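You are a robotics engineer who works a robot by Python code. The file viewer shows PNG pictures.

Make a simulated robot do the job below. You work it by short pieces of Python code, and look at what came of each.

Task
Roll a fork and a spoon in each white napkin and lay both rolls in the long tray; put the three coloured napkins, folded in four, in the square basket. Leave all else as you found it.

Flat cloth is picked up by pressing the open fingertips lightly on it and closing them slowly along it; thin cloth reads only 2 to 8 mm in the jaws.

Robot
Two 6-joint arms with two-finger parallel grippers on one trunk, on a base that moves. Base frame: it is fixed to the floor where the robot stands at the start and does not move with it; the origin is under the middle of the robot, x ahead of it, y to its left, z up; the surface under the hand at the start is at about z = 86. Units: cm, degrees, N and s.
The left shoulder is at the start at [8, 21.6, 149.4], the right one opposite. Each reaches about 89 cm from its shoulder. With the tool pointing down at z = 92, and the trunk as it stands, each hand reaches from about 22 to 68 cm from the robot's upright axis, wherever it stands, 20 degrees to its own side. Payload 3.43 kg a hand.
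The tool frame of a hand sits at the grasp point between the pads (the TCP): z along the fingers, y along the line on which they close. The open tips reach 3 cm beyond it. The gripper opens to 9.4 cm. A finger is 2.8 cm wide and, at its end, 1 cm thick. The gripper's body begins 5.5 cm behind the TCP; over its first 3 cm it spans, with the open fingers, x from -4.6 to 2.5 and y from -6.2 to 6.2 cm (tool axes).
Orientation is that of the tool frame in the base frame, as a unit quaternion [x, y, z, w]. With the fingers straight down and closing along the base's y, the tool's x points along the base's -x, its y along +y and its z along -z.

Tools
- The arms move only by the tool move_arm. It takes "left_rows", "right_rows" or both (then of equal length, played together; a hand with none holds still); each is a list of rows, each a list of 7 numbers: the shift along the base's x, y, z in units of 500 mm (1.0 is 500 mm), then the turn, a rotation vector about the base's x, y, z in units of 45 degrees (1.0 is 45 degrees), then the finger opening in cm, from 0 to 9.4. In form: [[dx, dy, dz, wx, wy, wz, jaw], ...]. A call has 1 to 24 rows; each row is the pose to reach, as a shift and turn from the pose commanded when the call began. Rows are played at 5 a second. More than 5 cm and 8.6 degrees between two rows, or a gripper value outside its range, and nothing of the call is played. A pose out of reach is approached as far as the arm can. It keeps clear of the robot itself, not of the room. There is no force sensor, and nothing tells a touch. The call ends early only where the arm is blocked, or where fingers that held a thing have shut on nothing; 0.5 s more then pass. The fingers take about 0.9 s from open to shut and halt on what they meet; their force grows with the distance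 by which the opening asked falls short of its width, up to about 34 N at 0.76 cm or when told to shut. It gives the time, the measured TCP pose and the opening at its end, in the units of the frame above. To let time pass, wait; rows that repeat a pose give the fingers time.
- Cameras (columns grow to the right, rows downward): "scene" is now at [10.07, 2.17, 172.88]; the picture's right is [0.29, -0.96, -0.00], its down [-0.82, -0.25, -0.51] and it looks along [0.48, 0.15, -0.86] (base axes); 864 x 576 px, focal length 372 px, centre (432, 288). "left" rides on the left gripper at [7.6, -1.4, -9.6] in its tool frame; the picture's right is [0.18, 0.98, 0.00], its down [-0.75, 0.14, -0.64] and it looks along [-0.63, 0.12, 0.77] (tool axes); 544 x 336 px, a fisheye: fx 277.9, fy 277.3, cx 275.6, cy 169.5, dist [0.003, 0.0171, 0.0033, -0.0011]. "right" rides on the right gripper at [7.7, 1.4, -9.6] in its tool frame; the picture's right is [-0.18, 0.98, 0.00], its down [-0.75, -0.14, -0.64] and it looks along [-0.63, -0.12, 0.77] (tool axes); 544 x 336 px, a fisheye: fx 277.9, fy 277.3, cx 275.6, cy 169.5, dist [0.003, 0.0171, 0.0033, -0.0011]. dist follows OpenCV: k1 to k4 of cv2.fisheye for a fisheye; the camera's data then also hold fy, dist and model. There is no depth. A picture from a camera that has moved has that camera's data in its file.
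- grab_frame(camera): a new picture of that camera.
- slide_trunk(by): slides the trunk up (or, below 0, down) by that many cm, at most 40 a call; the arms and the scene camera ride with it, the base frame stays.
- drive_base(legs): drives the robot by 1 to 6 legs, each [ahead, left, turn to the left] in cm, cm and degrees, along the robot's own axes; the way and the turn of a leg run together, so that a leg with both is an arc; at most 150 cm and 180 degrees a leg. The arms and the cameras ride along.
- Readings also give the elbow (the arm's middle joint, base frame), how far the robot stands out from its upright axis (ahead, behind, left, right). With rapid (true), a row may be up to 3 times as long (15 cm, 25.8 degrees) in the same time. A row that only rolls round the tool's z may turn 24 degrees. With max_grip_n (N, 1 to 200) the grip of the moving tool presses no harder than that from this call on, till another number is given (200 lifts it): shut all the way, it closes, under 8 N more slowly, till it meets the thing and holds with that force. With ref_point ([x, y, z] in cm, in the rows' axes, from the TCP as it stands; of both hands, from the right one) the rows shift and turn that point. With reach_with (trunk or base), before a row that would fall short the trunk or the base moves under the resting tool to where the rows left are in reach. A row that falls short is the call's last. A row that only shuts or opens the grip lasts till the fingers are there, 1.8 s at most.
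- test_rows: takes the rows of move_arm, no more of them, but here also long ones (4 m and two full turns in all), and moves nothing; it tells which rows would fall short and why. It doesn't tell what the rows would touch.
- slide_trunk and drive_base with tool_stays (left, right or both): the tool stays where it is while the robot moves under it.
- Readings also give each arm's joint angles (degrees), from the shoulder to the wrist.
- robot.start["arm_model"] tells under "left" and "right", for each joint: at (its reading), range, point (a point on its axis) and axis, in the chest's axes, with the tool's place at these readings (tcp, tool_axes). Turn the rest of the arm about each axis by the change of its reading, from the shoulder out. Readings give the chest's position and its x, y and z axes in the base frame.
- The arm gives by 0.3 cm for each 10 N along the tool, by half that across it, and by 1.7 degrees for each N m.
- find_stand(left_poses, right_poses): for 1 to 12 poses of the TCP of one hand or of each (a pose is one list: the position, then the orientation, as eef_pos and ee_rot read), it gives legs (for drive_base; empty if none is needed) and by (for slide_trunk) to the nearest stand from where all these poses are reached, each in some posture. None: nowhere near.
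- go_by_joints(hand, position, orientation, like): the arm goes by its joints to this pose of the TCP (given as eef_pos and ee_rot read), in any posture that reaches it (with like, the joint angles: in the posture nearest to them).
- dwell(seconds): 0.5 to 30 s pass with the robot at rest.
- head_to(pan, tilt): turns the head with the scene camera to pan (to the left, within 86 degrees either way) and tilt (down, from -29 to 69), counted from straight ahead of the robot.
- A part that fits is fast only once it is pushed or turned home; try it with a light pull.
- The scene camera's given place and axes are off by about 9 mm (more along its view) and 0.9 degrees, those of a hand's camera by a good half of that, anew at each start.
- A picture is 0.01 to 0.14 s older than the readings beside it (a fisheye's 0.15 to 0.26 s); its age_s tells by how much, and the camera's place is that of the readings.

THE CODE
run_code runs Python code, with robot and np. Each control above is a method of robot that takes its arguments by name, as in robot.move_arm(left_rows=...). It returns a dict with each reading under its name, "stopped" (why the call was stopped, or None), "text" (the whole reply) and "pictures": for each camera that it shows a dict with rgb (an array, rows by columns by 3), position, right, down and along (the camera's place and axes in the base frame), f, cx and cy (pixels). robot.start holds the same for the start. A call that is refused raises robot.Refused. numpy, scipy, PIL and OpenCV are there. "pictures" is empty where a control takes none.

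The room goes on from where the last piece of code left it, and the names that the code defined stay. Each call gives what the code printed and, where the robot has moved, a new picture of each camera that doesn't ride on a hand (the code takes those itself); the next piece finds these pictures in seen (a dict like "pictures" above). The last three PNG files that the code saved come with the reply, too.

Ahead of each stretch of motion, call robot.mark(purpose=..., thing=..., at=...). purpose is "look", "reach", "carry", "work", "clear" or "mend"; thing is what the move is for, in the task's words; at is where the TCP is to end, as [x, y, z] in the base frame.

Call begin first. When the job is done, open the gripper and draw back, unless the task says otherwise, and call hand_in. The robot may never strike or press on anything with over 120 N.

Request:
begin()

```text
The code runs in /workdir/runs/start0.
time: 0.0
left_eef_pos: [53.29, 35.09, 98.46]
left_ee_rot: [0.0, 1.0, 0.0, 0.0]
left_opening: 9.39
left_joint angles: [16.6, 19.1, 0.0, 82.2, 0.0, -101.4, -16.6]
left_elbow: [22.7, 26.0, 116.4]
right_eef_pos: [59.91, -24.18, 109.77]
right_ee_rot: [-0.001, 1.0, 0.0, 0.001]
right_opening: 9.39
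right_joint angles: [2.9, 30.6, 0.0, 84.7, 0.0, -115.2, -2.9]
right_elbow: [29.6, -22.7, 120.1]
trunk travel left (down, up): [-82.5, 1.5]
robot x, y, heading: [-0.3, -0.2, -0.1]
stands out: [64.0, 33.0, 41.0, 30.0]
chest position: [0.04, -0.0, 149.38]
chest axes: [[1.0, 0.0, -0.0003], [0.0, 1.0, 0.0], [0.0003, 0.0, 1.0]]
head pan, tilt: [17.1, 59.7]
at 0 s; pictures: scene
```

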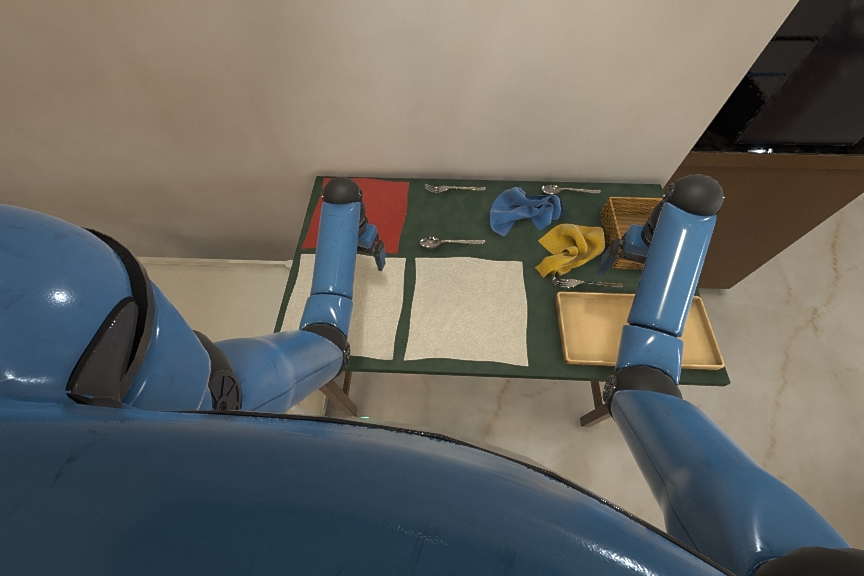

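```python
import numpy as np, cv2
from PIL import Image
print(robot.start.keys())
for k,v in robot.start.items():
    if k not in('pictures','text'): print(k,v)
print({k:v for k,v in robot.start['pictures']['scene'].items() if k!='rgb'})
P={}
for c in ['scene','left','right']:
    r=robot.grab_frame(camera=c)
    P[c]=r['pictures'][c]
    print(c,{k:v for k,v in P[c].items() if k!='rgb'})
def save(img,name,crop=None,s=1):
    a=img['rgb'] if isinstance(img,dict) else img
    a=np.asarray(a).astype(np.uint8)
    if crop: a=a[crop[1]:crop[3],crop[0]:crop[2]]
    if s!=1: a=cv2.resize(a,None,fx=s,fy=s,interpolation=cv2.INTER_CUBIC)
    Image.fromarray(a).save(name)
save(P['scene'],'s.png',(260,150,760,420),3)
save(P['left'],'l.png',s=2);save(P['right'],'r.png',s=2)
```

```text
dict_keys(['stopped', 'text', 'time', 'left_eef_pos', 'left_ee_rot', 'left_opening', 'left_joint angles', 'left_elbow', 'right_eef_pos', 'right_ee_rot', 'right_opening', 'right_joint angles', 'right_elbow', 'trunk travel left (down, up)', 'robot x, y, heading', 'stands out', 'chest position', 'chest axes', 'head pan, tilt', 'pictures', 'arm_model'])
stopped None
time 0.0
left_eef_pos [53.29, 35.09, 98.46]
left_ee_rot [0.0, 1.0, 0.0, 0.0]
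left_opening 9.39
left_joint angles [16.6, 19.1, 0.0, 82.2, 0.0, -101.4, -16.6]
left_elbow [22.7, 26.0, 116.4]
right_eef_pos [59.91, -24.18, 109.77]
right_ee_rot [-0.001, 1.0, 0.0, 0.001]
right_opening 9.39
right_joint angles [2.9, 30.6, 0.0, 84.7, 0.0, -115.2, -2.9]
right_elbow [29.6, -22.7, 120.1]
trunk travel left (down, up) [-82.5, 1.5]
robot x, y, heading [-0.3, -0.2, -0.1]
stands out [64.0, 33.0, 41.0, 30.0]
chest position [0.04, -0.0, 149.38]
chest axes [[1.0, 0.0, -0.0003], [0.0, 1.0, 0.0], [0.0003, 0.0, 1.0]]
head pan, tilt [17.1, 59.7]
arm_model {'left': {'at': [16.63, 19.15, 0.0, 82.21, 0.0, -101.37, -16.64], 'range': [[-107.0, 107.0], [-66.0, 124.0], [0.0, 0.0], [2.0, 147.0], [-164.0, 164.0], [-115.0, 115.0], [-172.0, 172.0]], 'point': [[7.96, 21.56, 10.21], [7.96, 21.56, 0.02], [11.38, 22.58, -10.25], [22.71, 25.96, -33.0], [32.95, 29.02, -34.62], [53.24, 35.08, -30.36], [53.24, 35.08, -37.36]], 'axis': [[-0.0003, 0.0, 1.0], [0.2862, -0.9582, 0.0001], [0.0, 0.0, 0.0], [0.2862, -0.9582, 0.0001], [-0.9394, -0.2806, -0.1972], [0.2862, -0.9582, 0.0], [-0.0001, 0.0, 1.0]], 'slides': [False, False, False, False, False, False, False], 'tcp': [53.24, 35.08, -50.86], 'tool_axes': [[-1.0, 0.0002, -0.0001], [0.0002, 1.0, 0.0], [0.0001, 0.0, -1.0]]}, 'right': {'at': [2.88, 30.58, 0.0, 84.72, -0.03, -115.21, -2.95], 'range': [[-107.0, 107.0], [-66.0, 124.0], [0.0, 0.0], [2.0, 147.0], [-164.0, 164.0], [-115.0, 115.0], [-172.0, 172.0]], 'point': [[7.96, -21.57, 10.21], [7.96, -21.57, 0.02], [13.49, -21.84, -9.34], [29.56, -22.65, -29.29], [40.32, -23.19, -28.29], [59.82, -24.18, -19.06], [59.83, -24.18, -26.06]], 'axis': [[0.0003, 0.0, -1.0], [-0.0503, -0.9987, 0.0], [0.0, 0.0, 0.0], [-0.0503, -0.9987, 0.0], [0.9028, -0.0455, 0.4276], [-0.0505, -0.9987, 0.0004], [0.0019, -0.0005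, -1.0]], 'slides': [False, False, False, False, False, False, False], 'tcp': [59.85, -24.19, -39.56], 'tool_axes': [[-1.0, -0.0009, -0.0019], [-0.0009, 1.0, -0.0005], [0.0019, -0.0005, -1.0]]}}
{'position': array([ 10.07,   2.17, 172.88]), 'right': array([ 2.946e-01, -9.556e-01, -1.000e-04]), 'down': array([-0.8248, -0.2543, -0.505 ]), 'along': array([ 0.4826,  0.1488, -0.8631]), 'f': 372.5, 'cx': 432.0, 'cy': 288.0, 'age_s': 0.028}
scene {'position': array([ 10.07,   2.17, 172.88]), 'right': array([ 2.946e-01, -9.556e-01, -1.000e-04]), 'down': array([-0.8248, -0.2543, -0.505 ]), 'along': array([ 0.4826,  0.1488, -0.8631]), 'f': 372.5, 'cx': 432.0, 'cy': 288.0, 'age_s': 0.028}
left {'position': array([ 45.69,  33.69, 108.12]), 'right': array([-1.841e-01,  9.829e-01,  3.000e-04]), 'down': array([0.7538, 0.1409, 0.6417]), 'along': array([ 0.6307,  0.1183, -0.7669]), 'f': 277.9, 'cx': 275.6, 'cy': 169.5, 'fy': 277.3, 'dist': array([ 0.003 ,  0.0171,  0.0033, -0.0011]), 'model': 'fisheye', 'age_s': 0.176}
right {'position': array([ 52.29, -22.74, 119.36]), 'right': array([1.831e-01, 9.831e-01, 1.000e-04]), 'down': array([ 0.753 , -0.1404,  0.643 ]), 'along': array([ 0.6321, -0.1177, -0.7659]), 'f': 277.9, 'cx': 275.6, 'cy': 169.5, 'fy': 277.3, 'dist': array([ 0.003 ,  0.0171,  0.0033, -0.0011]), 'model': 'fisheye', 'age_s': 0.2}
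at 0 s; pictures: s.png, l.png, r.png
```

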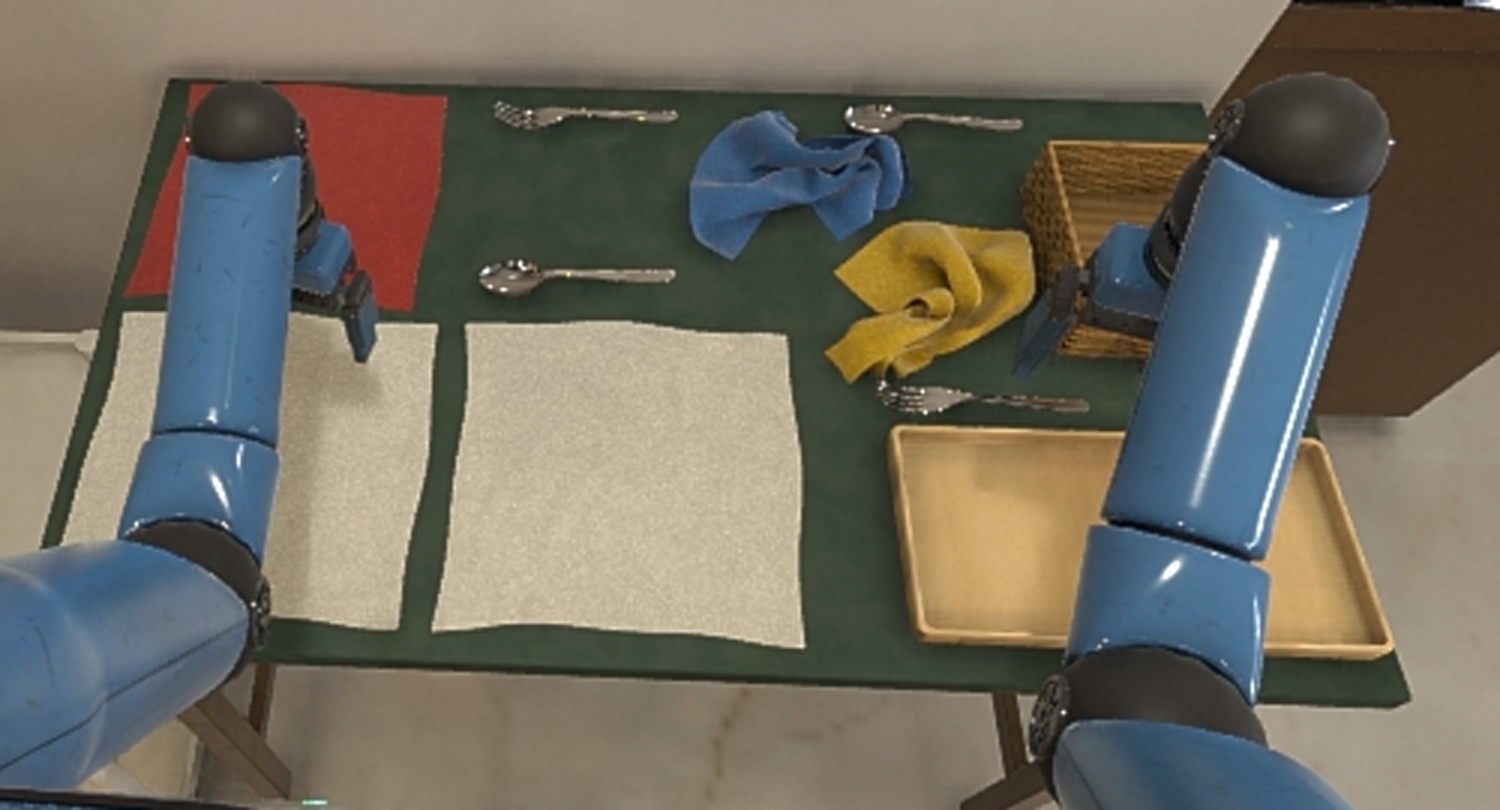

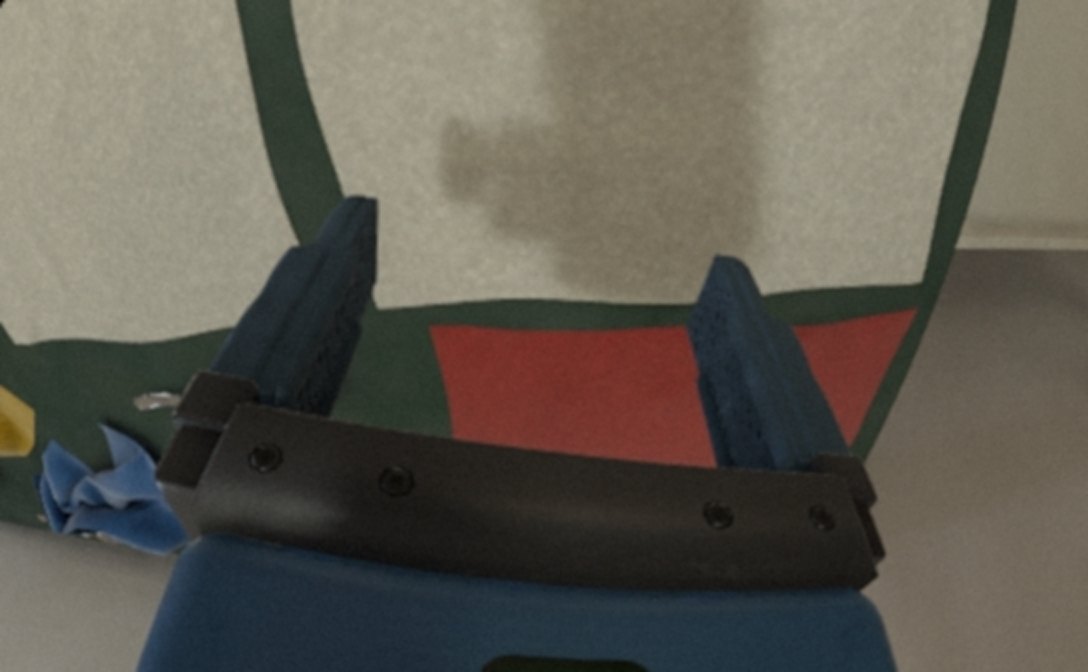

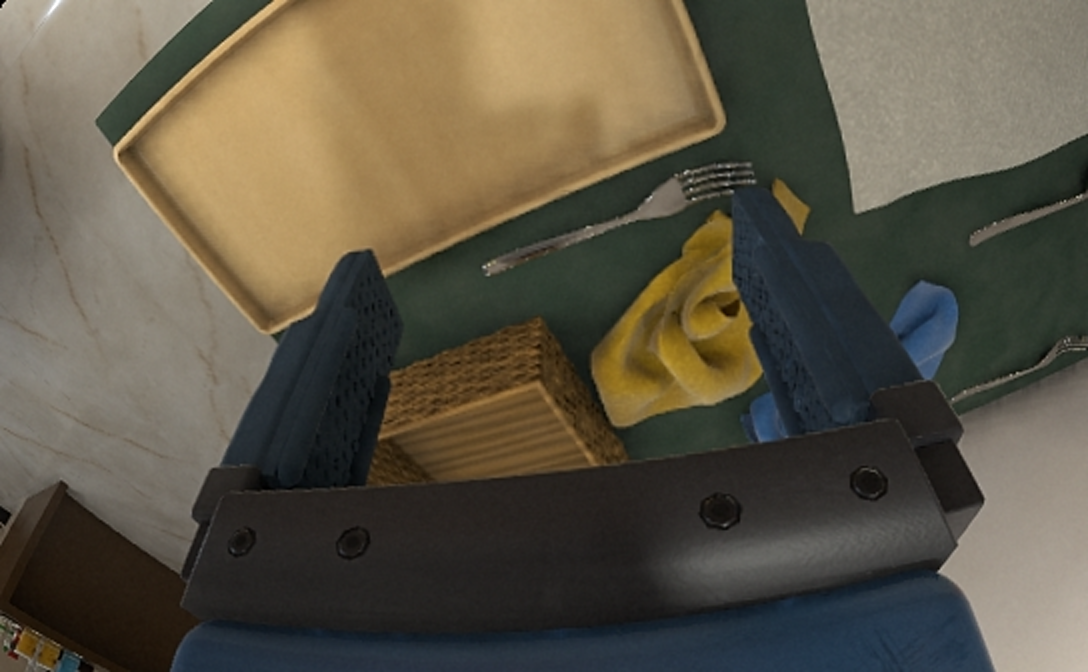

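```python
def ray(p,u,v):
    x=(u-p['cx'])/p['f']; y=(v-p['cy'])/p.get('fy',p['f'])
    if p.get('model')=='fisheye':
        td=np.hypot(x,y); k=p['dist']; t=td
        for _ in range(20):
            t=t-(t*(1+k[0]*t**2+k[1]*t**4+k[2]*t**6+k[3]*t**8)-td)/(1+3*k[0]*t**2+5*k[1]*t**4+7*k[2]*t**6+9*k[3]*t**8)
        s=np.sin(t)/max(td,1e-9); d=np.array([x*s,y*s,np.cos(t)])
    else: d=np.array([x,y,1.])
    d=d[0]*np.array(p['right'])+d[1]*np.array(p['down'])+d[2]*np.array(p['along'])
    return d/np.linalg.norm(d)
def hit(p,u,v,z=86):
    d=ray(p,u,v); o=np.array(p['position']); return o+d*(z-o[2])/d[2]
def proj(p,X):
    X=np.asarray(X,float)-np.array(p['position'])
    x=X@np.array(p['right']);y=X@np.array(p['down']);z=X@np.array(p['along'])
    if p.get('model')=='fisheye':
        r=np.hypot(x,y);t=np.arctan2(r,z);k=p['dist']
        td=t*(1+k[0]*t**2+k[1]*t**4+k[2]*t**6+k[3]*t**8); s=td/np.maximum(r,1e-9)
        u=p['cx']+p['f']*x*s; v=p['cy']+p['fy']*y*s
        u=np.where(t>1.45,-999,u)
    else:
        u=p['cx']+p['f']*x/z; v=p['cy']+p['f']*y/z
        u=np.where(z<=0,-999,u)
    return np.stack([u,v],-1)
def tri(obs):
    A=np.zeros((3,3));b=np.zeros(3);R=[]
    for p,u,v in obs:
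        d=ray(p,u,v);M=np.eye(3)-np.outer(d,d);A+=M;b+=M@p['position'];R.append((M,p['position']))
    X=np.linalg.solve(A,b)
    return X,[round(float(np.linalg.norm(M@(X-o))),2) for M,o in R]
def top(p,xr=(15,100),yr=(-60,70),z=86,s=10,grid=10):
    xs=xr[1]-np.arange(int((xr[1]-xr[0])*s))/s; ys=yr[1]-np.arange(int((yr[1]-yr[0])*s))/s
    X,Y=np.meshgrid(xs,ys,indexing='ij')
    uv=proj(p,np.stack([X,Y,np.full_like(X,z)],-1)).astype(np.float32)
    im=cv2.remap(np.asarray(p['rgb']).astype(np.uint8),uv[...,0],uv[...,1],cv2.INTER_CUBIC)
    if grid:
        ov=im.copy()
        for x in range(int(np.ceil(xr[0]/grid)*grid),int(xr[1])+1,grid):
            r=int((xr[1]-x)*s);cv2.line(ov,(0,r),(im.shape[1],r),(0,255,255),1)
        for y in range(int(np.ceil(yr[0]/grid)*grid),int(yr[1])+1,grid):
            c=int((yr[1]-y)*s);cv2.line(ov,(c,0),(c,im.shape[0]),(0,255,255),1)
        im=cv2.addWeighted(ov,0.3,im,0.7,0)
        for x in range(int(np.ceil(xr[0]/grid)*grid),int(xr[1])+1,grid):
            r=int((xr[1]-x)*s);cv2.putText(im,str(x),(2,r-2),0,0.5,(255,255,0),1)
        for y in range(int(np.ceil(yr[0]/grid)*grid),int(yr[1])+1,grid):
            c=int((yr[1]-y)*s);cv2.putText(im,str(y),(c+2,12),0,0.5,(255,255,0),1)
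    return im
save(top(P['scene']),'s.png');save(top(P['left']),'l.png');save(top(P['right']),'r.png')
```

```text
at 0 s; pictures: s.png, l.png, r.png
```

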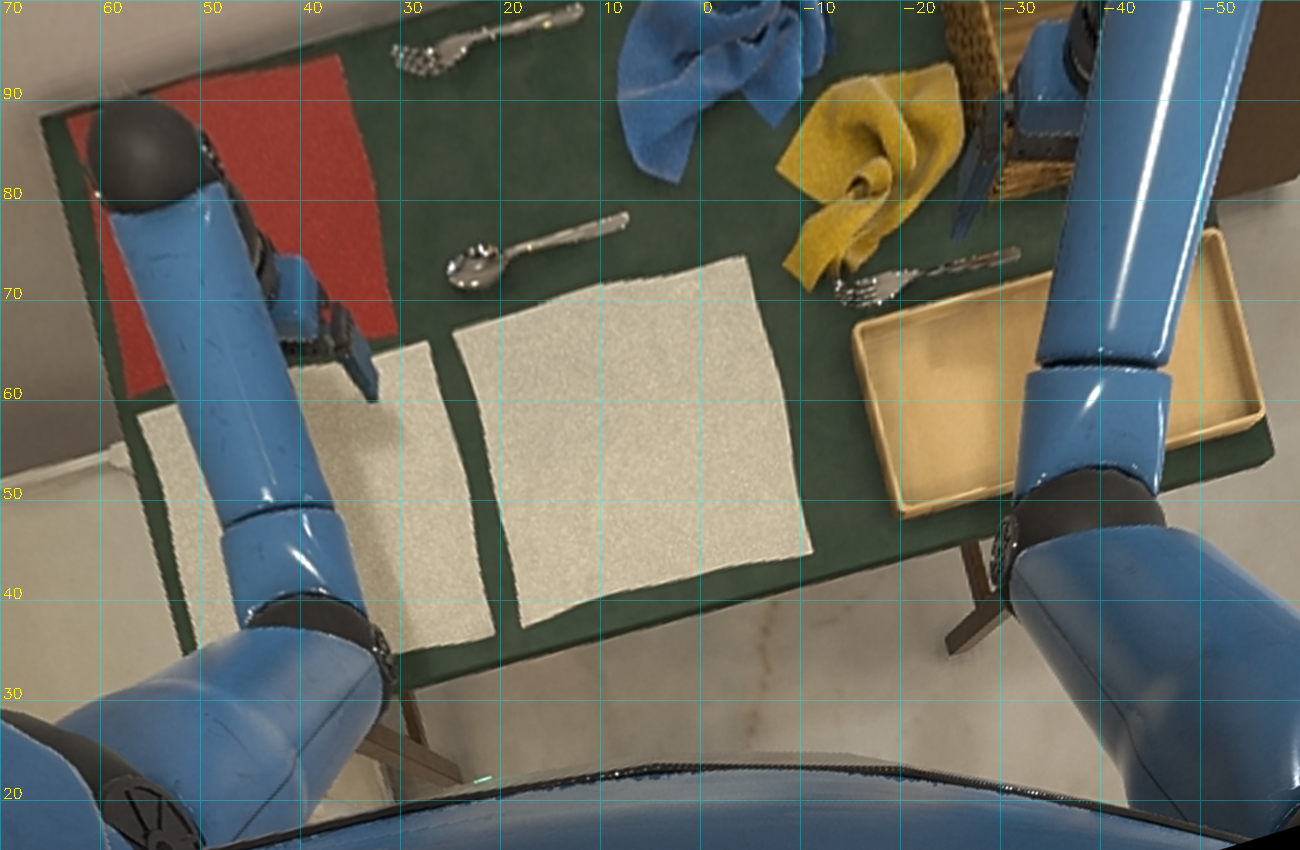

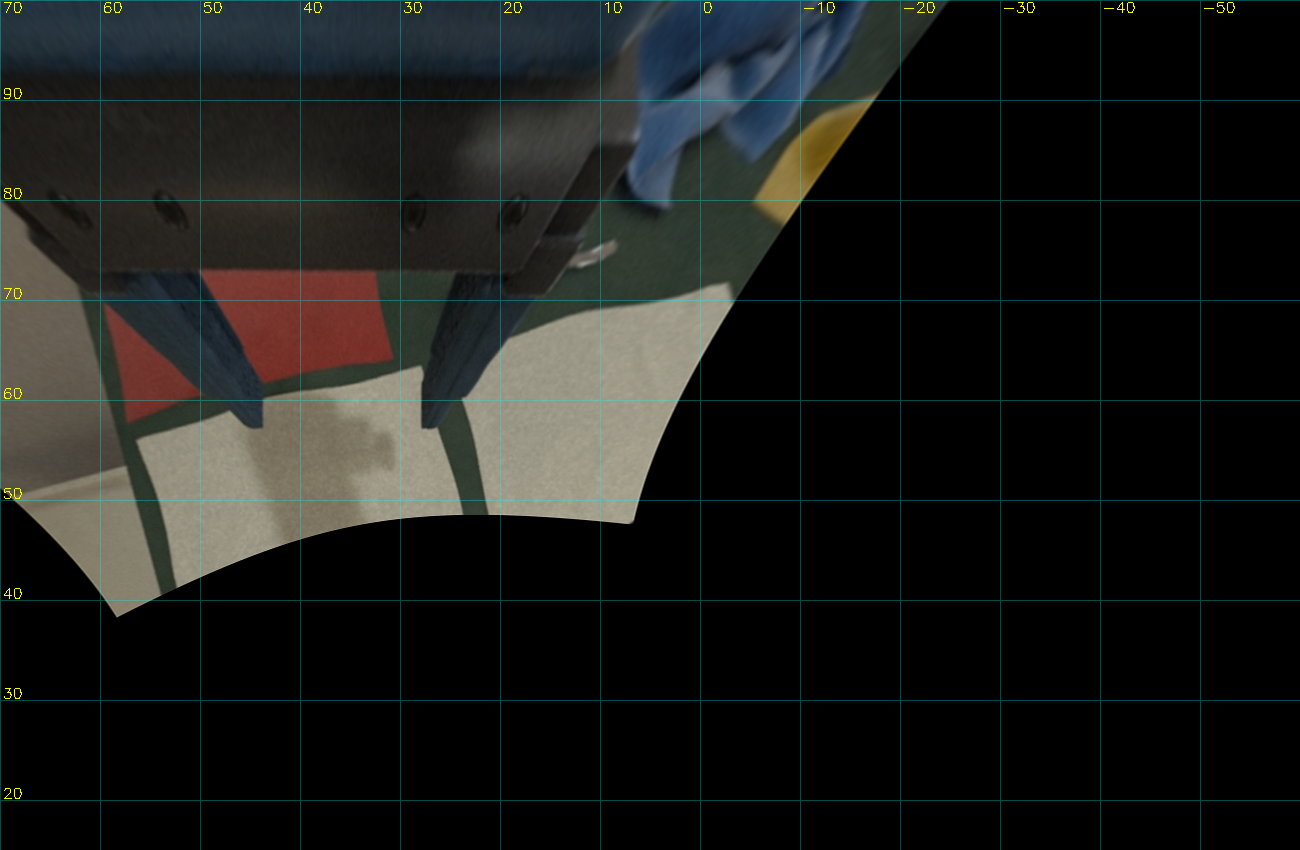

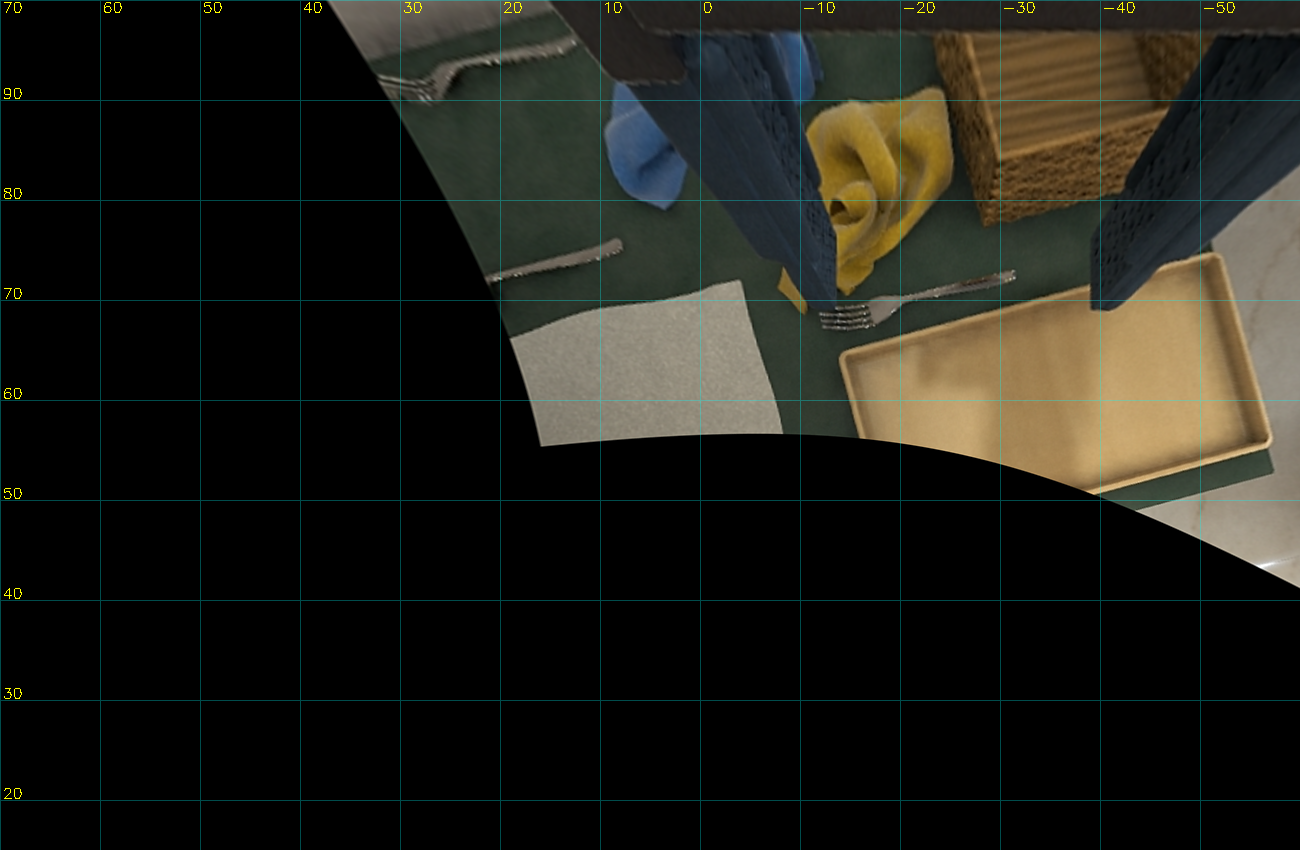

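```python
def zoomgrid(p,pts,r=14,s=9,cols=6):
    tiles=[]
    a=np.asarray(p['rgb']).astype(np.uint8)
    for (u,v) in pts:
        M=np.array([[s,0,-(u-r)*s],[0,s,-(v-r)*s]],float)
        t=cv2.warpAffine(a,M,(2*r*s,2*r*s),flags=cv2.INTER_CUBIC)
        cv2.drawMarker(t,(r*s,r*s),(255,0,255),cv2.MARKER_CROSS,9,1)
        cv2.putText(t,f'{u:.1f},{v:.1f}',(2,12),0,0.45,(0,255,255),1)
        tiles.append(t)
    while len(tiles)%cols: tiles.append(np.zeros_like(tiles[0]))
    return np.vstack([np.hstack(tiles[i:i+cols]) for i in range(0,len(tiles),cols)])
S=lambda x,y:(260+(x+.5)/3-.5,150+(y+.5)/3-.5)
H=lambda x,y:((x+.5)/2-.5,(y+.5)/2-.5)
sp=[S(122,312),S(438,324),S(125,297),S(414,311),S(788,336),S(676,275),S(1089,406),S(1409,699),S(892,428),S(1393,653),S(1322,440),S(733,260),S(834,272),S(850,383),S(362,362),S(1018,376),S(678,116),S(465,324)]
lp=[H(924,283),H(378,308),H(916,309),H(431,325),H(16,344),H(134,402),H(104,425),H(35,408),H(377,199),H(347,197),H(717,256),H(743,262)]
rp=[H(855,213),H(970,241),H(482,269),H(96,123),H(724,130),H(114,154),H(266,334),H(922,281),H(778,180),H(950,403),H(371,251),H(350,253),H(736,189),H(762,187)]
save(zoomgrid(P['scene'],sp),'s.png');save(zoomgrid(P['left'],lp),'l.png');save(zoomgrid(P['right'],rp),'r.png')
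```

```text
at 0 s; pictures: s.png, l.png, r.png
```

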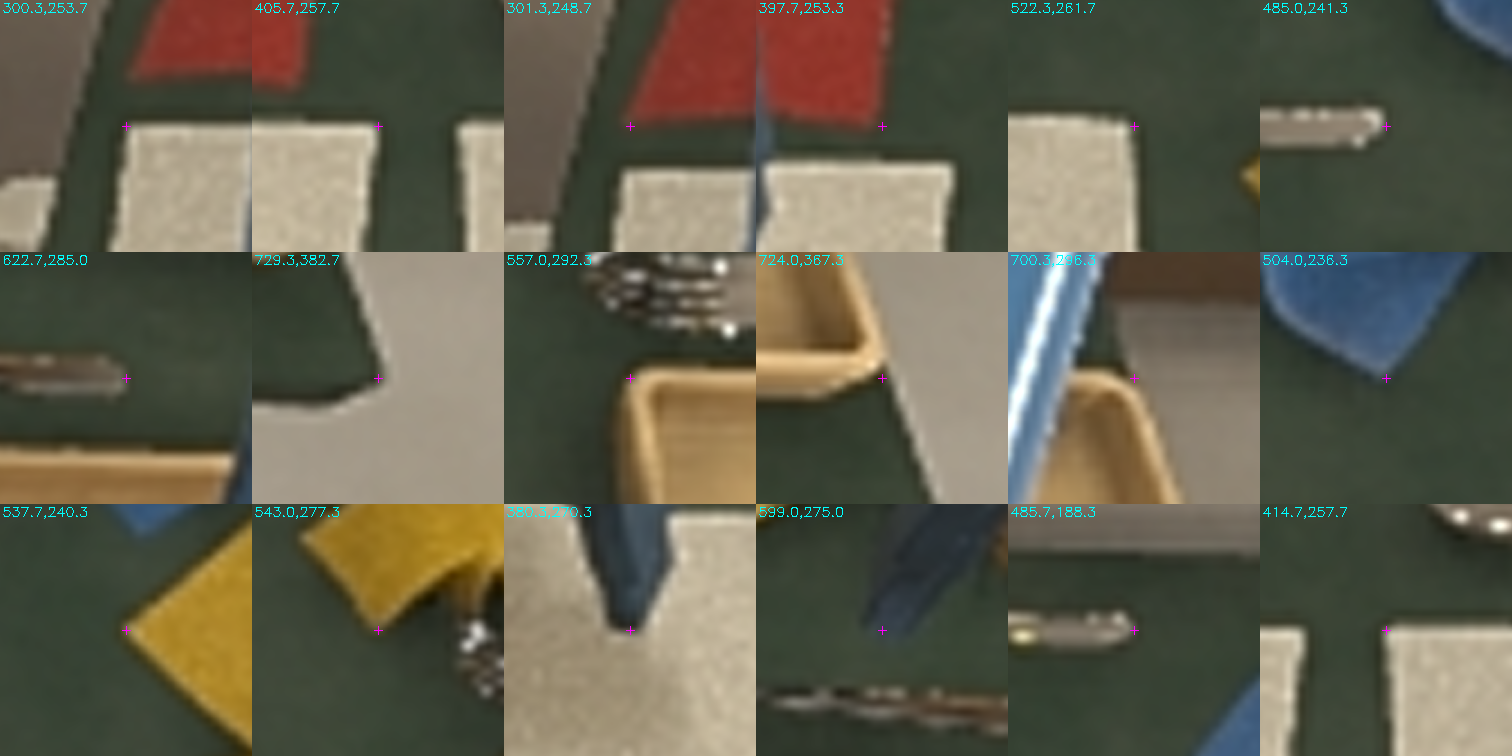

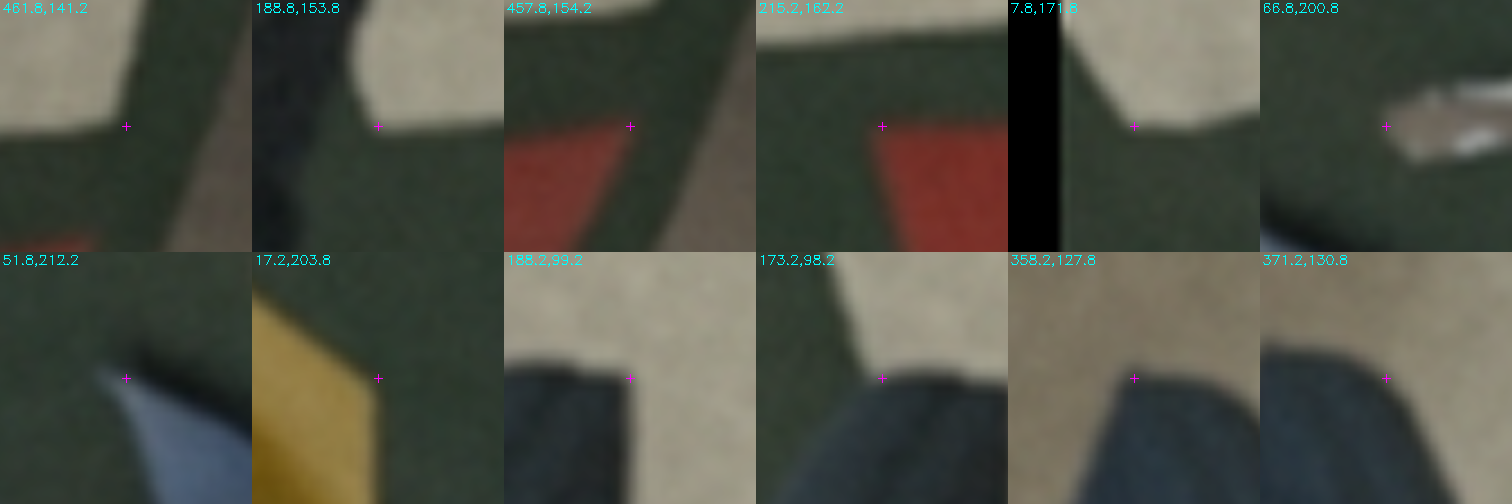

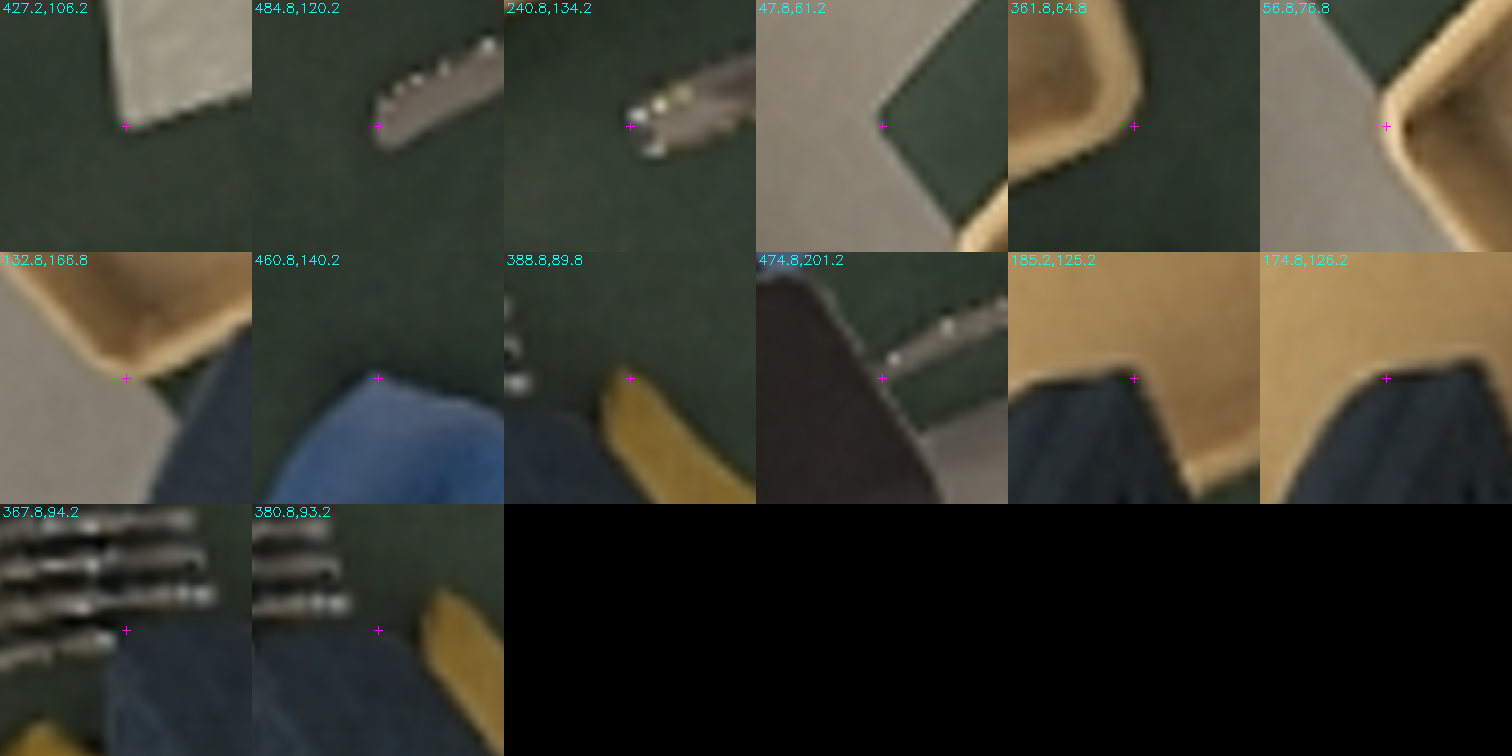

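```python
from scipy.optimize import least_squares
from scipy.spatial.transform import Rotation as Ro, Slerp
def corr(p,c):
    R=np.array([p['right'],p['down'],p['along']]).T
    U_,_,V_=np.linalg.svd(R);R=U_@V_
    q=dict(p);q['position']=np.array(p['position'])+R@c[:3]
    R2=R@Ro.from_rotvec(np.radians(c[3:])).as_matrix()
    q['right'],q['down'],q['along']=R2.T
    return q
st=robot.start
def toolpt(r,h,loc): return np.array(r[h+'_eef_pos'])+Ro.from_quat(r[h+'_ee_rot']).apply(loc)
RAW0=dict(P)
# tie points: (height above table or None, [(cam,pic,u,v)])
TIES=[(0.15,[('scene',RAW0['scene'],300.3,253.4),('left',RAW0['left'],460.6,141.3)]),
(0.15,[('scene',RAW0['scene'],405.8,257.5),('left',RAW0['left'],188.0,154.6)]),
(0.15,[('scene',RAW0['scene'],300.8,248.5),('left',RAW0['left'],458.3,153.0)]),
(0.15,[('scene',RAW0['scene'],396.9,253.3),('left',RAW0['left'],213.8,162.0)]),
(0.15,[('scene',RAW0['scene'],522.0,261.3),('left',RAW0['left'],7.3,172.0),('right',RAW0['right'],426.8,106.8)]),
(0.3,[('scene',RAW0['scene'],484.8,241.3),('left',RAW0['left'],67.3,201.5),('right',RAW0['right'],484.8,120.2)]),
(0.3,[('scene',RAW0['scene'],622.7,284.8),('right',RAW0['right'],241.2,135.2)]),
(0.0,[('scene',RAW0['scene'],730.2,382.7),('right',RAW0['right'],47.2,60.7)]),
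(None,[('scene',RAW0['scene'],504.0,236.2),('right',RAW0['right'],460.2,139.3)]),
(None,[('scene',RAW0['scene'],543.0,277.2),('right',RAW0['right'],387.5,88.3)]),
(None,[('scene',RAW0['scene'],537.3,240.3),('left',RAW0['left'],17.0,205.0)]),
]
KNOWN=[('scene',RAW0['scene'],380.2,270.0,toolpt(st,'left',[0,-5.1,3]),1.0),('scene',RAW0['scene'],599.3,275.3,toolpt(st,'right',[0,5.1,3]),1.5)]
TIPS=[('left',RAW0['left'],188.3,98.5,st,-1),('left',RAW0['left'],357.0,127.0,st,1),('right',RAW0['right'],185.0,123.8,st,-1),('right',RAW0['right'],366.3,94.2,st,1)]
CI={'scene':0,'left':1,'right':2}
ZPRI=[86,0.6]
def solve():
    X0=[tri([(p,u,v) for c,p,u,v in o])[0] for h,o in TIES]
    def res(x):
        C=x[:18].reshape(3,6);zt=x[18];xw=x[19];X=x[20:].reshape(-1,3);r=[]
        r+=list(C[0]/np.array([.4,.4,.7,.55,.55,.55]))+list(C[1]/np.array([.25,.25,.4,.33,.33,.33]))+list(C[2]/np.array([.25,.25,.4,.33,.33,.33]))
        r+=[(zt-ZPRI[0])/ZPRI[1],(xw-0.9)/0.4]
        for (h,o),Xi in zip(TIES,X):
            if h is not None: r.append((Xi[2]-zt-h)/0.12)
            for c,p,u,v in o: r+=list((proj(corr(p,C[CI[c]]),Xi)-[u,v])/(0.4 if c=='scene' else 0.8))
        for c,p,u,v,Xk,sg in KNOWN: r+=list((proj(corr(p,C[CI[c]]),Xk)-[u,v])/sg)
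        for c,p,u,v,rr,sg in TIPS: r+=list((proj(corr(p,C[CI[c]]),toolpt(rr,c,[xw,sg*rr[c+'_opening']/2,3]))-[u,v])/1.5)
        return np.array(r)
    s=least_squares(res,np.r_[np.zeros(18),86,0.9,np.ravel(X0)],loss='soft_l1')
    return s
s=solve();print(np.round(s.x[:18].reshape(3,6),2),s.x[18:20]);print(np.round(s.fun,1));print(np.round(s.x[20:].reshape(-1,3),1))
cov=np.linalg.inv(s.jac.T@s.jac);print(np.round(np.sqrt(np.diag(cov))[:23],2))
CAL={c:s.x[6*i:6*i+6] for c,i in CI.items()};ZT=s.x[18]
P={c:corr(RAW0[c],CAL[c]) for c in CI}
sc=P['scene']
for n,px in dict(farleft=S(169,78),farright=S(1202,102),nearright=(730.2,382.7),near1=S(275,661),near2=S(1000,690),left1=S(42,545)).items(): print(n,hit(sc,*px,ZT).round(1))
for n,px in dict(l1=S(290,790),l2=S(965,805),l3=S(195,785)).items(): print(n,hit(sc,*px,0).round(1))
save(sc,'s.png',(290,340,660,460),4)
```

```text
[[ 0.   -0.03 -1.24 -0.81 -0.54 -0.26]
 [ 0.17  0.28 -0.25 -0.21 -0.18 -0.08]
 [ 0.    0.3   0.66 -0.32 -0.01  0.03]] [85.568455    0.72938305]
[ 0.  -0.1 -1.8 -1.5 -1.  -0.5  0.7  1.1 -0.6 -0.6 -0.5 -0.3  0.   1.2
  1.7 -1.  -0.   0.1 -0.7 -0.4  0.  -0.  -0.  -0.  -0.  -0.  -0.  -0.1
 -0.  -0.   0.1 -0.3  0.1 -0.3  0.   0.1  0.2  0.5  0.2  0.3 -0.2  0.2
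 -0.3 -0.1 -0.   0.2 -0.3 -0.  -0.4 -0.2 -0.3  0.  -0.3 -0.  -0.   0.2
  0.1  0.3  0.  -0.1 -0.1 -0.  -0.2  0.1 -0.1  0.5  0.1  0.6  0.   0.1
  0.1  0.1  0.   0.   0.   0.  -0.  -1.9  1.1 -1.7 -0.1  0.3  0.6 -0.3
  0.3  0.1 -0.4 -0.1]
[[ 56.5  57.3  85.7]
 [ 64.3  27.8  85.7]
 [ 58.1  58.   85.7]
 [ 64.8  30.7  85.7]
 [ 73.   -4.1  85.7]
 [ 76.5   7.7  85.9]
 [ 73.4 -31.6  85.9]
 [ 53.6 -57.7  85.6]
 [ 79.1   2.7  86.8]
 [ 69.4 -10.6  85.8]
 [ 81.6  -7.   85.6]]
[0.36 0.38 0.35 0.25 0.2  0.16 0.1  0.22 0.22 0.37 0.24 0.18 0.1  0.22
 0.21 0.41 0.25 0.19 0.2  0.25 0.3  0.27 0.23]
farleft [86.2 67.  85.6]
farright [116.  -40.9  85.6]
nearright [ 53.6 -57.7  85.6]
near1 [29.4 29.4 85.6]
near2 [ 44.6 -26.6  85.6]
left1 [32.7 52.5 85.6]
l1 [31.  45.8  0. ]
l2 [ 59.4 -51.1   0. ]
l3 [27.4 59.7  0. ]
at 0 s; pictures: s.png
```

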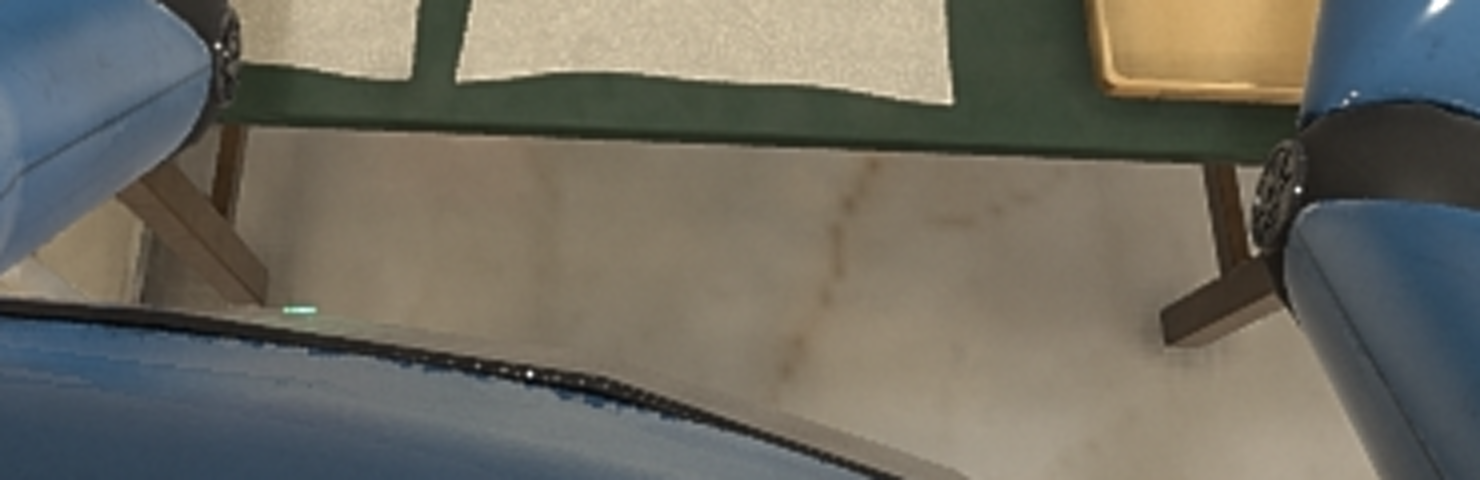

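```python
TH=np.radians(15.4); RT=Ro.from_euler('z',TH); RTm=RT.as_matrix()
def T2B(p): return np.asarray(p,float)@RTm.T
def B2T(p): return np.asarray(p,float)@RTm
def ttop(p,ur=(30,105),vr=(-75,47),z=None,s=11,grid=10,gamma=1.0):
    z=ZT if z is None else z
    us=ur[1]-np.arange(int((ur[1]-ur[0])*s))/s; vs=vr[1]-np.arange(int((vr[1]-vr[0])*s))/s
    X,Y=np.meshgrid(us,vs,indexing='ij')
    uv=proj(p,T2B(np.stack([X,Y,np.full_like(X,z)],-1))).astype(np.float32)
    im=cv2.remap(np.asarray(p['rgb']).astype(np.uint8),uv[...,0],uv[...,1],cv2.INTER_CUBIC)
    if gamma!=1: im=(255*(im/255.)**gamma).astype(np.uint8)
    if grid:
        ov=im.copy();US=range(int(np.ceil(ur[0]/grid)*grid),int(ur[1])+1,grid);VS=range(int(np.ceil(vr[0]/grid)*grid),int(vr[1])+1,grid)
        for x in US: r=int(round((ur[1]-x)*s));cv2.line(ov,(0,r),(im.shape[1],r),(0,255,255),1)
        for y in VS: c=int(round((vr[1]-y)*s));cv2.line(ov,(c,0),(c,im.shape[0]),(0,255,255),1)
        im=cv2.addWeighted(ov,0.3,im,0.7,0)
        for x in US: cv2.putText(im,str(x),(2,int((ur[1]-x)*s)-2),0,0.5,(255,255,0),1)
        for y in VS: cv2.putText(im,str(y),(int((vr[1]-y)*s)+2,12),0,0.5,(255,255,0),1)
    return im
save(ttop(P['scene']),'s.png');save(ttop(P['right']),'r.png')
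AM=robot.start['arm_model']
def fk(h,q,full=False):
    m=AM[h];R=np.eye(3);t=np.zeros(3);pts=[]
    for i in range(7):
        a=np.array(m['axis'][i]);p=np.array(m['point'][i]);pts.append(R@p+t)
        if i==2: continue
        Ri=Ro.from_rotvec(a/np.linalg.norm(a)*np.radians(q[i]-m['at'][i])).as_matrix()
        t=t+R@(p-Ri@p);R=R@Ri
    pos=R@np.array(m['tcp'])+t;Rt=R@np.array(m['tool_axes']).T
    return (pos,Rt,pts) if full else (pos,Rt)
IDX=[0,1,3,4,5,6]
def ik(h,pos,Rt,q0=None):
    m=AM[h];q=np.array(m['at'] if q0 is None else q0,float);rg=np.array(m['range'])[IDX]
    def f(x):
        qq=q.copy();qq[IDX]=x;p,R=fk(h,qq)
        return np.r_[p-pos,20*Ro.from_matrix(R@Rt.T).as_rotvec()]
    s=least_squares(f,np.clip(q[IDX],rg[:,0]+.01,rg[:,1]-.01),bounds=(rg[:,0],rg[:,1]),xtol=1e-5,ftol=1e-6)
    q[IDX]=s.x;return q,np.linalg.norm(s.fun)
for h in('left','right'):
    p,R,pts=fk(h,[0,0,0,0,0,0,0],True);print(h,p.round(1),R.round(2),np.round(pts,1))
```

```text
left [  8.   21.6 -88.5] [[-1.  0.  0.]
 [ 0.  1. -0.]
 [-0. -0. -1.]] [[  8.   21.6  10.2]
 [  8.   21.6   0. ]
 [  8.   21.6 -10.9]
 [ 11.7  21.6 -36.2]
 [  8.   21.6 -46.4]
 [  8.   21.6 -68. ]
 [  8.   21.6 -75. ]]
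right [  8.  -21.6 -88.5] [[-1.  0.  0.]
 [ 0.  1. -0.]
 [-0. -0. -1.]] [[  8.  -21.6  10.2]
 [  8.  -21.6   0. ]
 [  8.  -21.6 -10.9]
 [ 11.7 -21.6 -36.2]
 [  8.  -21.6 -46.4]
 [  8.  -21.6 -68. ]
 [  8.  -21.6 -75. ]]
at 0 s; pictures: s.png, r.png
```

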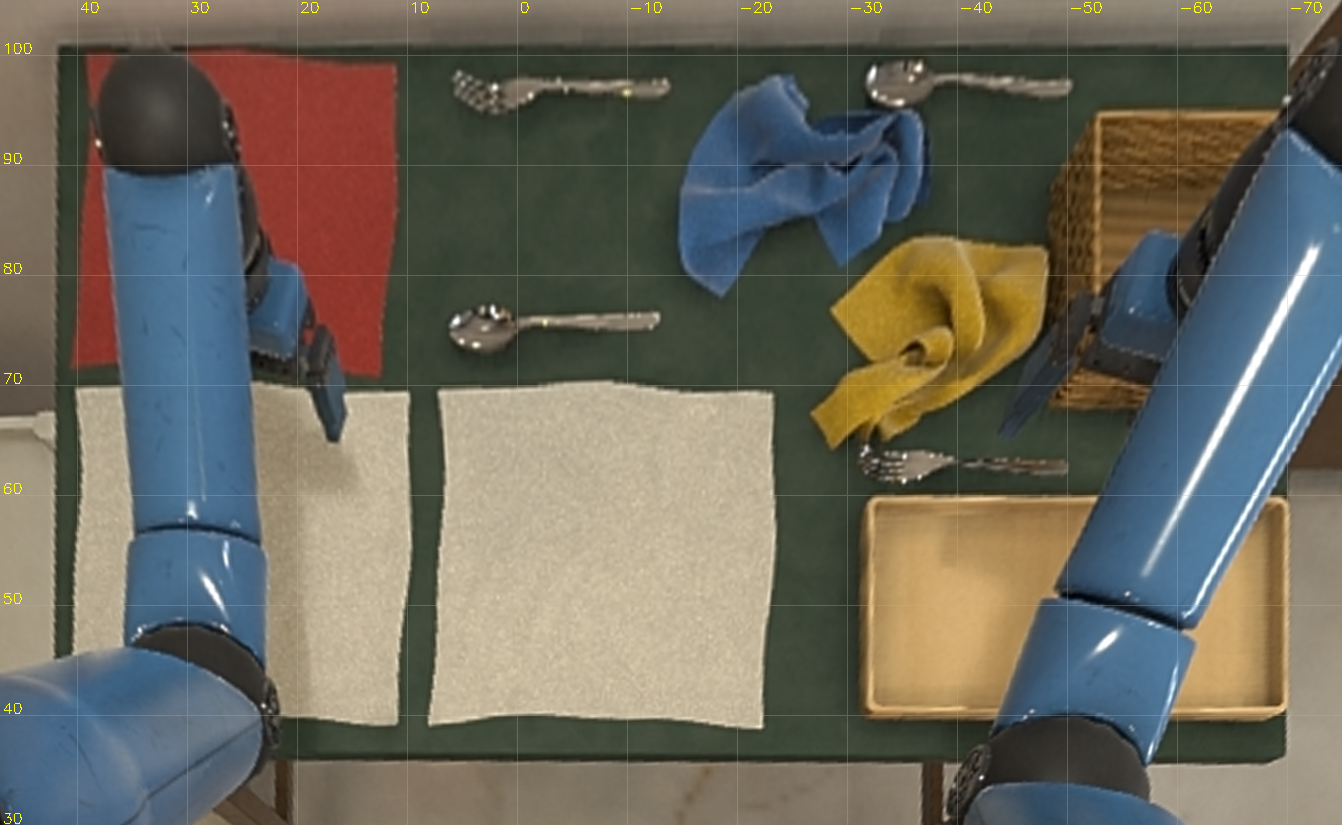

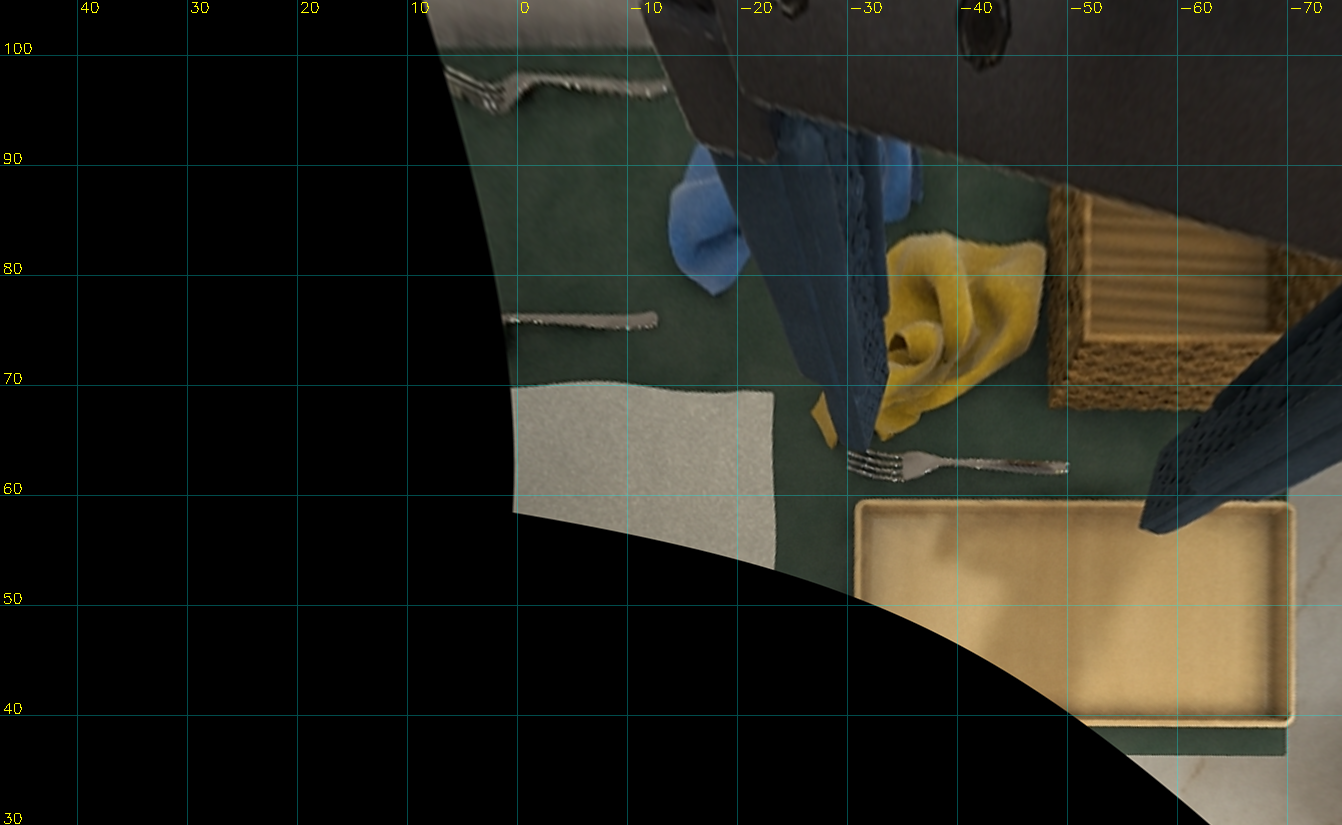

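```python
def Rtool(yaw=0,tu=0,tv=0):
    # table-frame orientation: fingers down, turned by yaw about z (0: closing along v, camera toward robot), then tilted about v by tv, about u by tu
    R0=Ro.from_quat([0,1,0,0])
    return Ro.from_euler('x',tu,degrees=True)*Ro.from_euler('y',tv,degrees=True)*Ro.from_euler('z',yaw,degrees=True)*R0
def rowto(r,h,pos,R,jaw=9.4):
    p0=np.array(r[h+'_eef_pos']);R0=Ro.from_quat(r[h+'_ee_rot'])
    return list((np.array(pos)-p0)/50)+list(np.degrees((R*R0.inv()).as_rotvec())/45)+[jaw]
for z in (100,90,80):
    rows=[rowto(st,'right',[45,-10,z+5],Rtool(0,-20,10))]+[rowto(st,'right',[x,0,z],Rtool(90,30,30)) for x in (30,26,22,20,18,16,14,12,10,8,6)]
    r=robot.test_rows(right_rows=rows);print(z,r['text'],'\n')
r=robot.find_stand(right_poses=[list(T2B([96.8,-42,88.7]))+list((RT*Rtool(90)).as_quat())]);print(r)
```

```text
100 right hand would fall short: row 1, 2, 8, 9, 10, 11, 12 (row 1: joint 5 at its end (1 is at the shoulder); short by 20.8 cm and 22.0 degrees; no clear posture reaches the last pose from here; it does with the base -10.0 cm ahead and 0.0 to the left; with reach_with the robot looks for a place from which the rows are in reach) 

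90 right hand would fall short: row 8, 9, 10, 11, 12 (row 8: the arm would meet the robot's body; short by 2.0 cm and 0.0 degrees; no clear posture reaches the last pose from here; it does with the base -10.0 cm ahead and 0.0 to the left; with reach_with the robot looks for a place from which the rows are in reach) 

80 right hand would fall short: row 8, 9, 10, 11, 12 (row 8: the arm would meet the robot's body; short by 2.0 cm and 0.0 degrees; no clear posture reaches the last pose from here; it does with the base -10.0 cm ahead and 0.0 to the left; with reach_with the robot looks for a place from which the rows are in reach) 

{'stopped': None, 'text': 'legs: [[30.0, -30.0, 0.0], [0.0, 0.0, 90.0]]\nby: -20.0', 'legs': [[30.0, -30.0, 0.0], [0.0, 0.0, 90.0]], 'by': -20.0, 'pictures': {}}
at 0 s; pictures: scene
```

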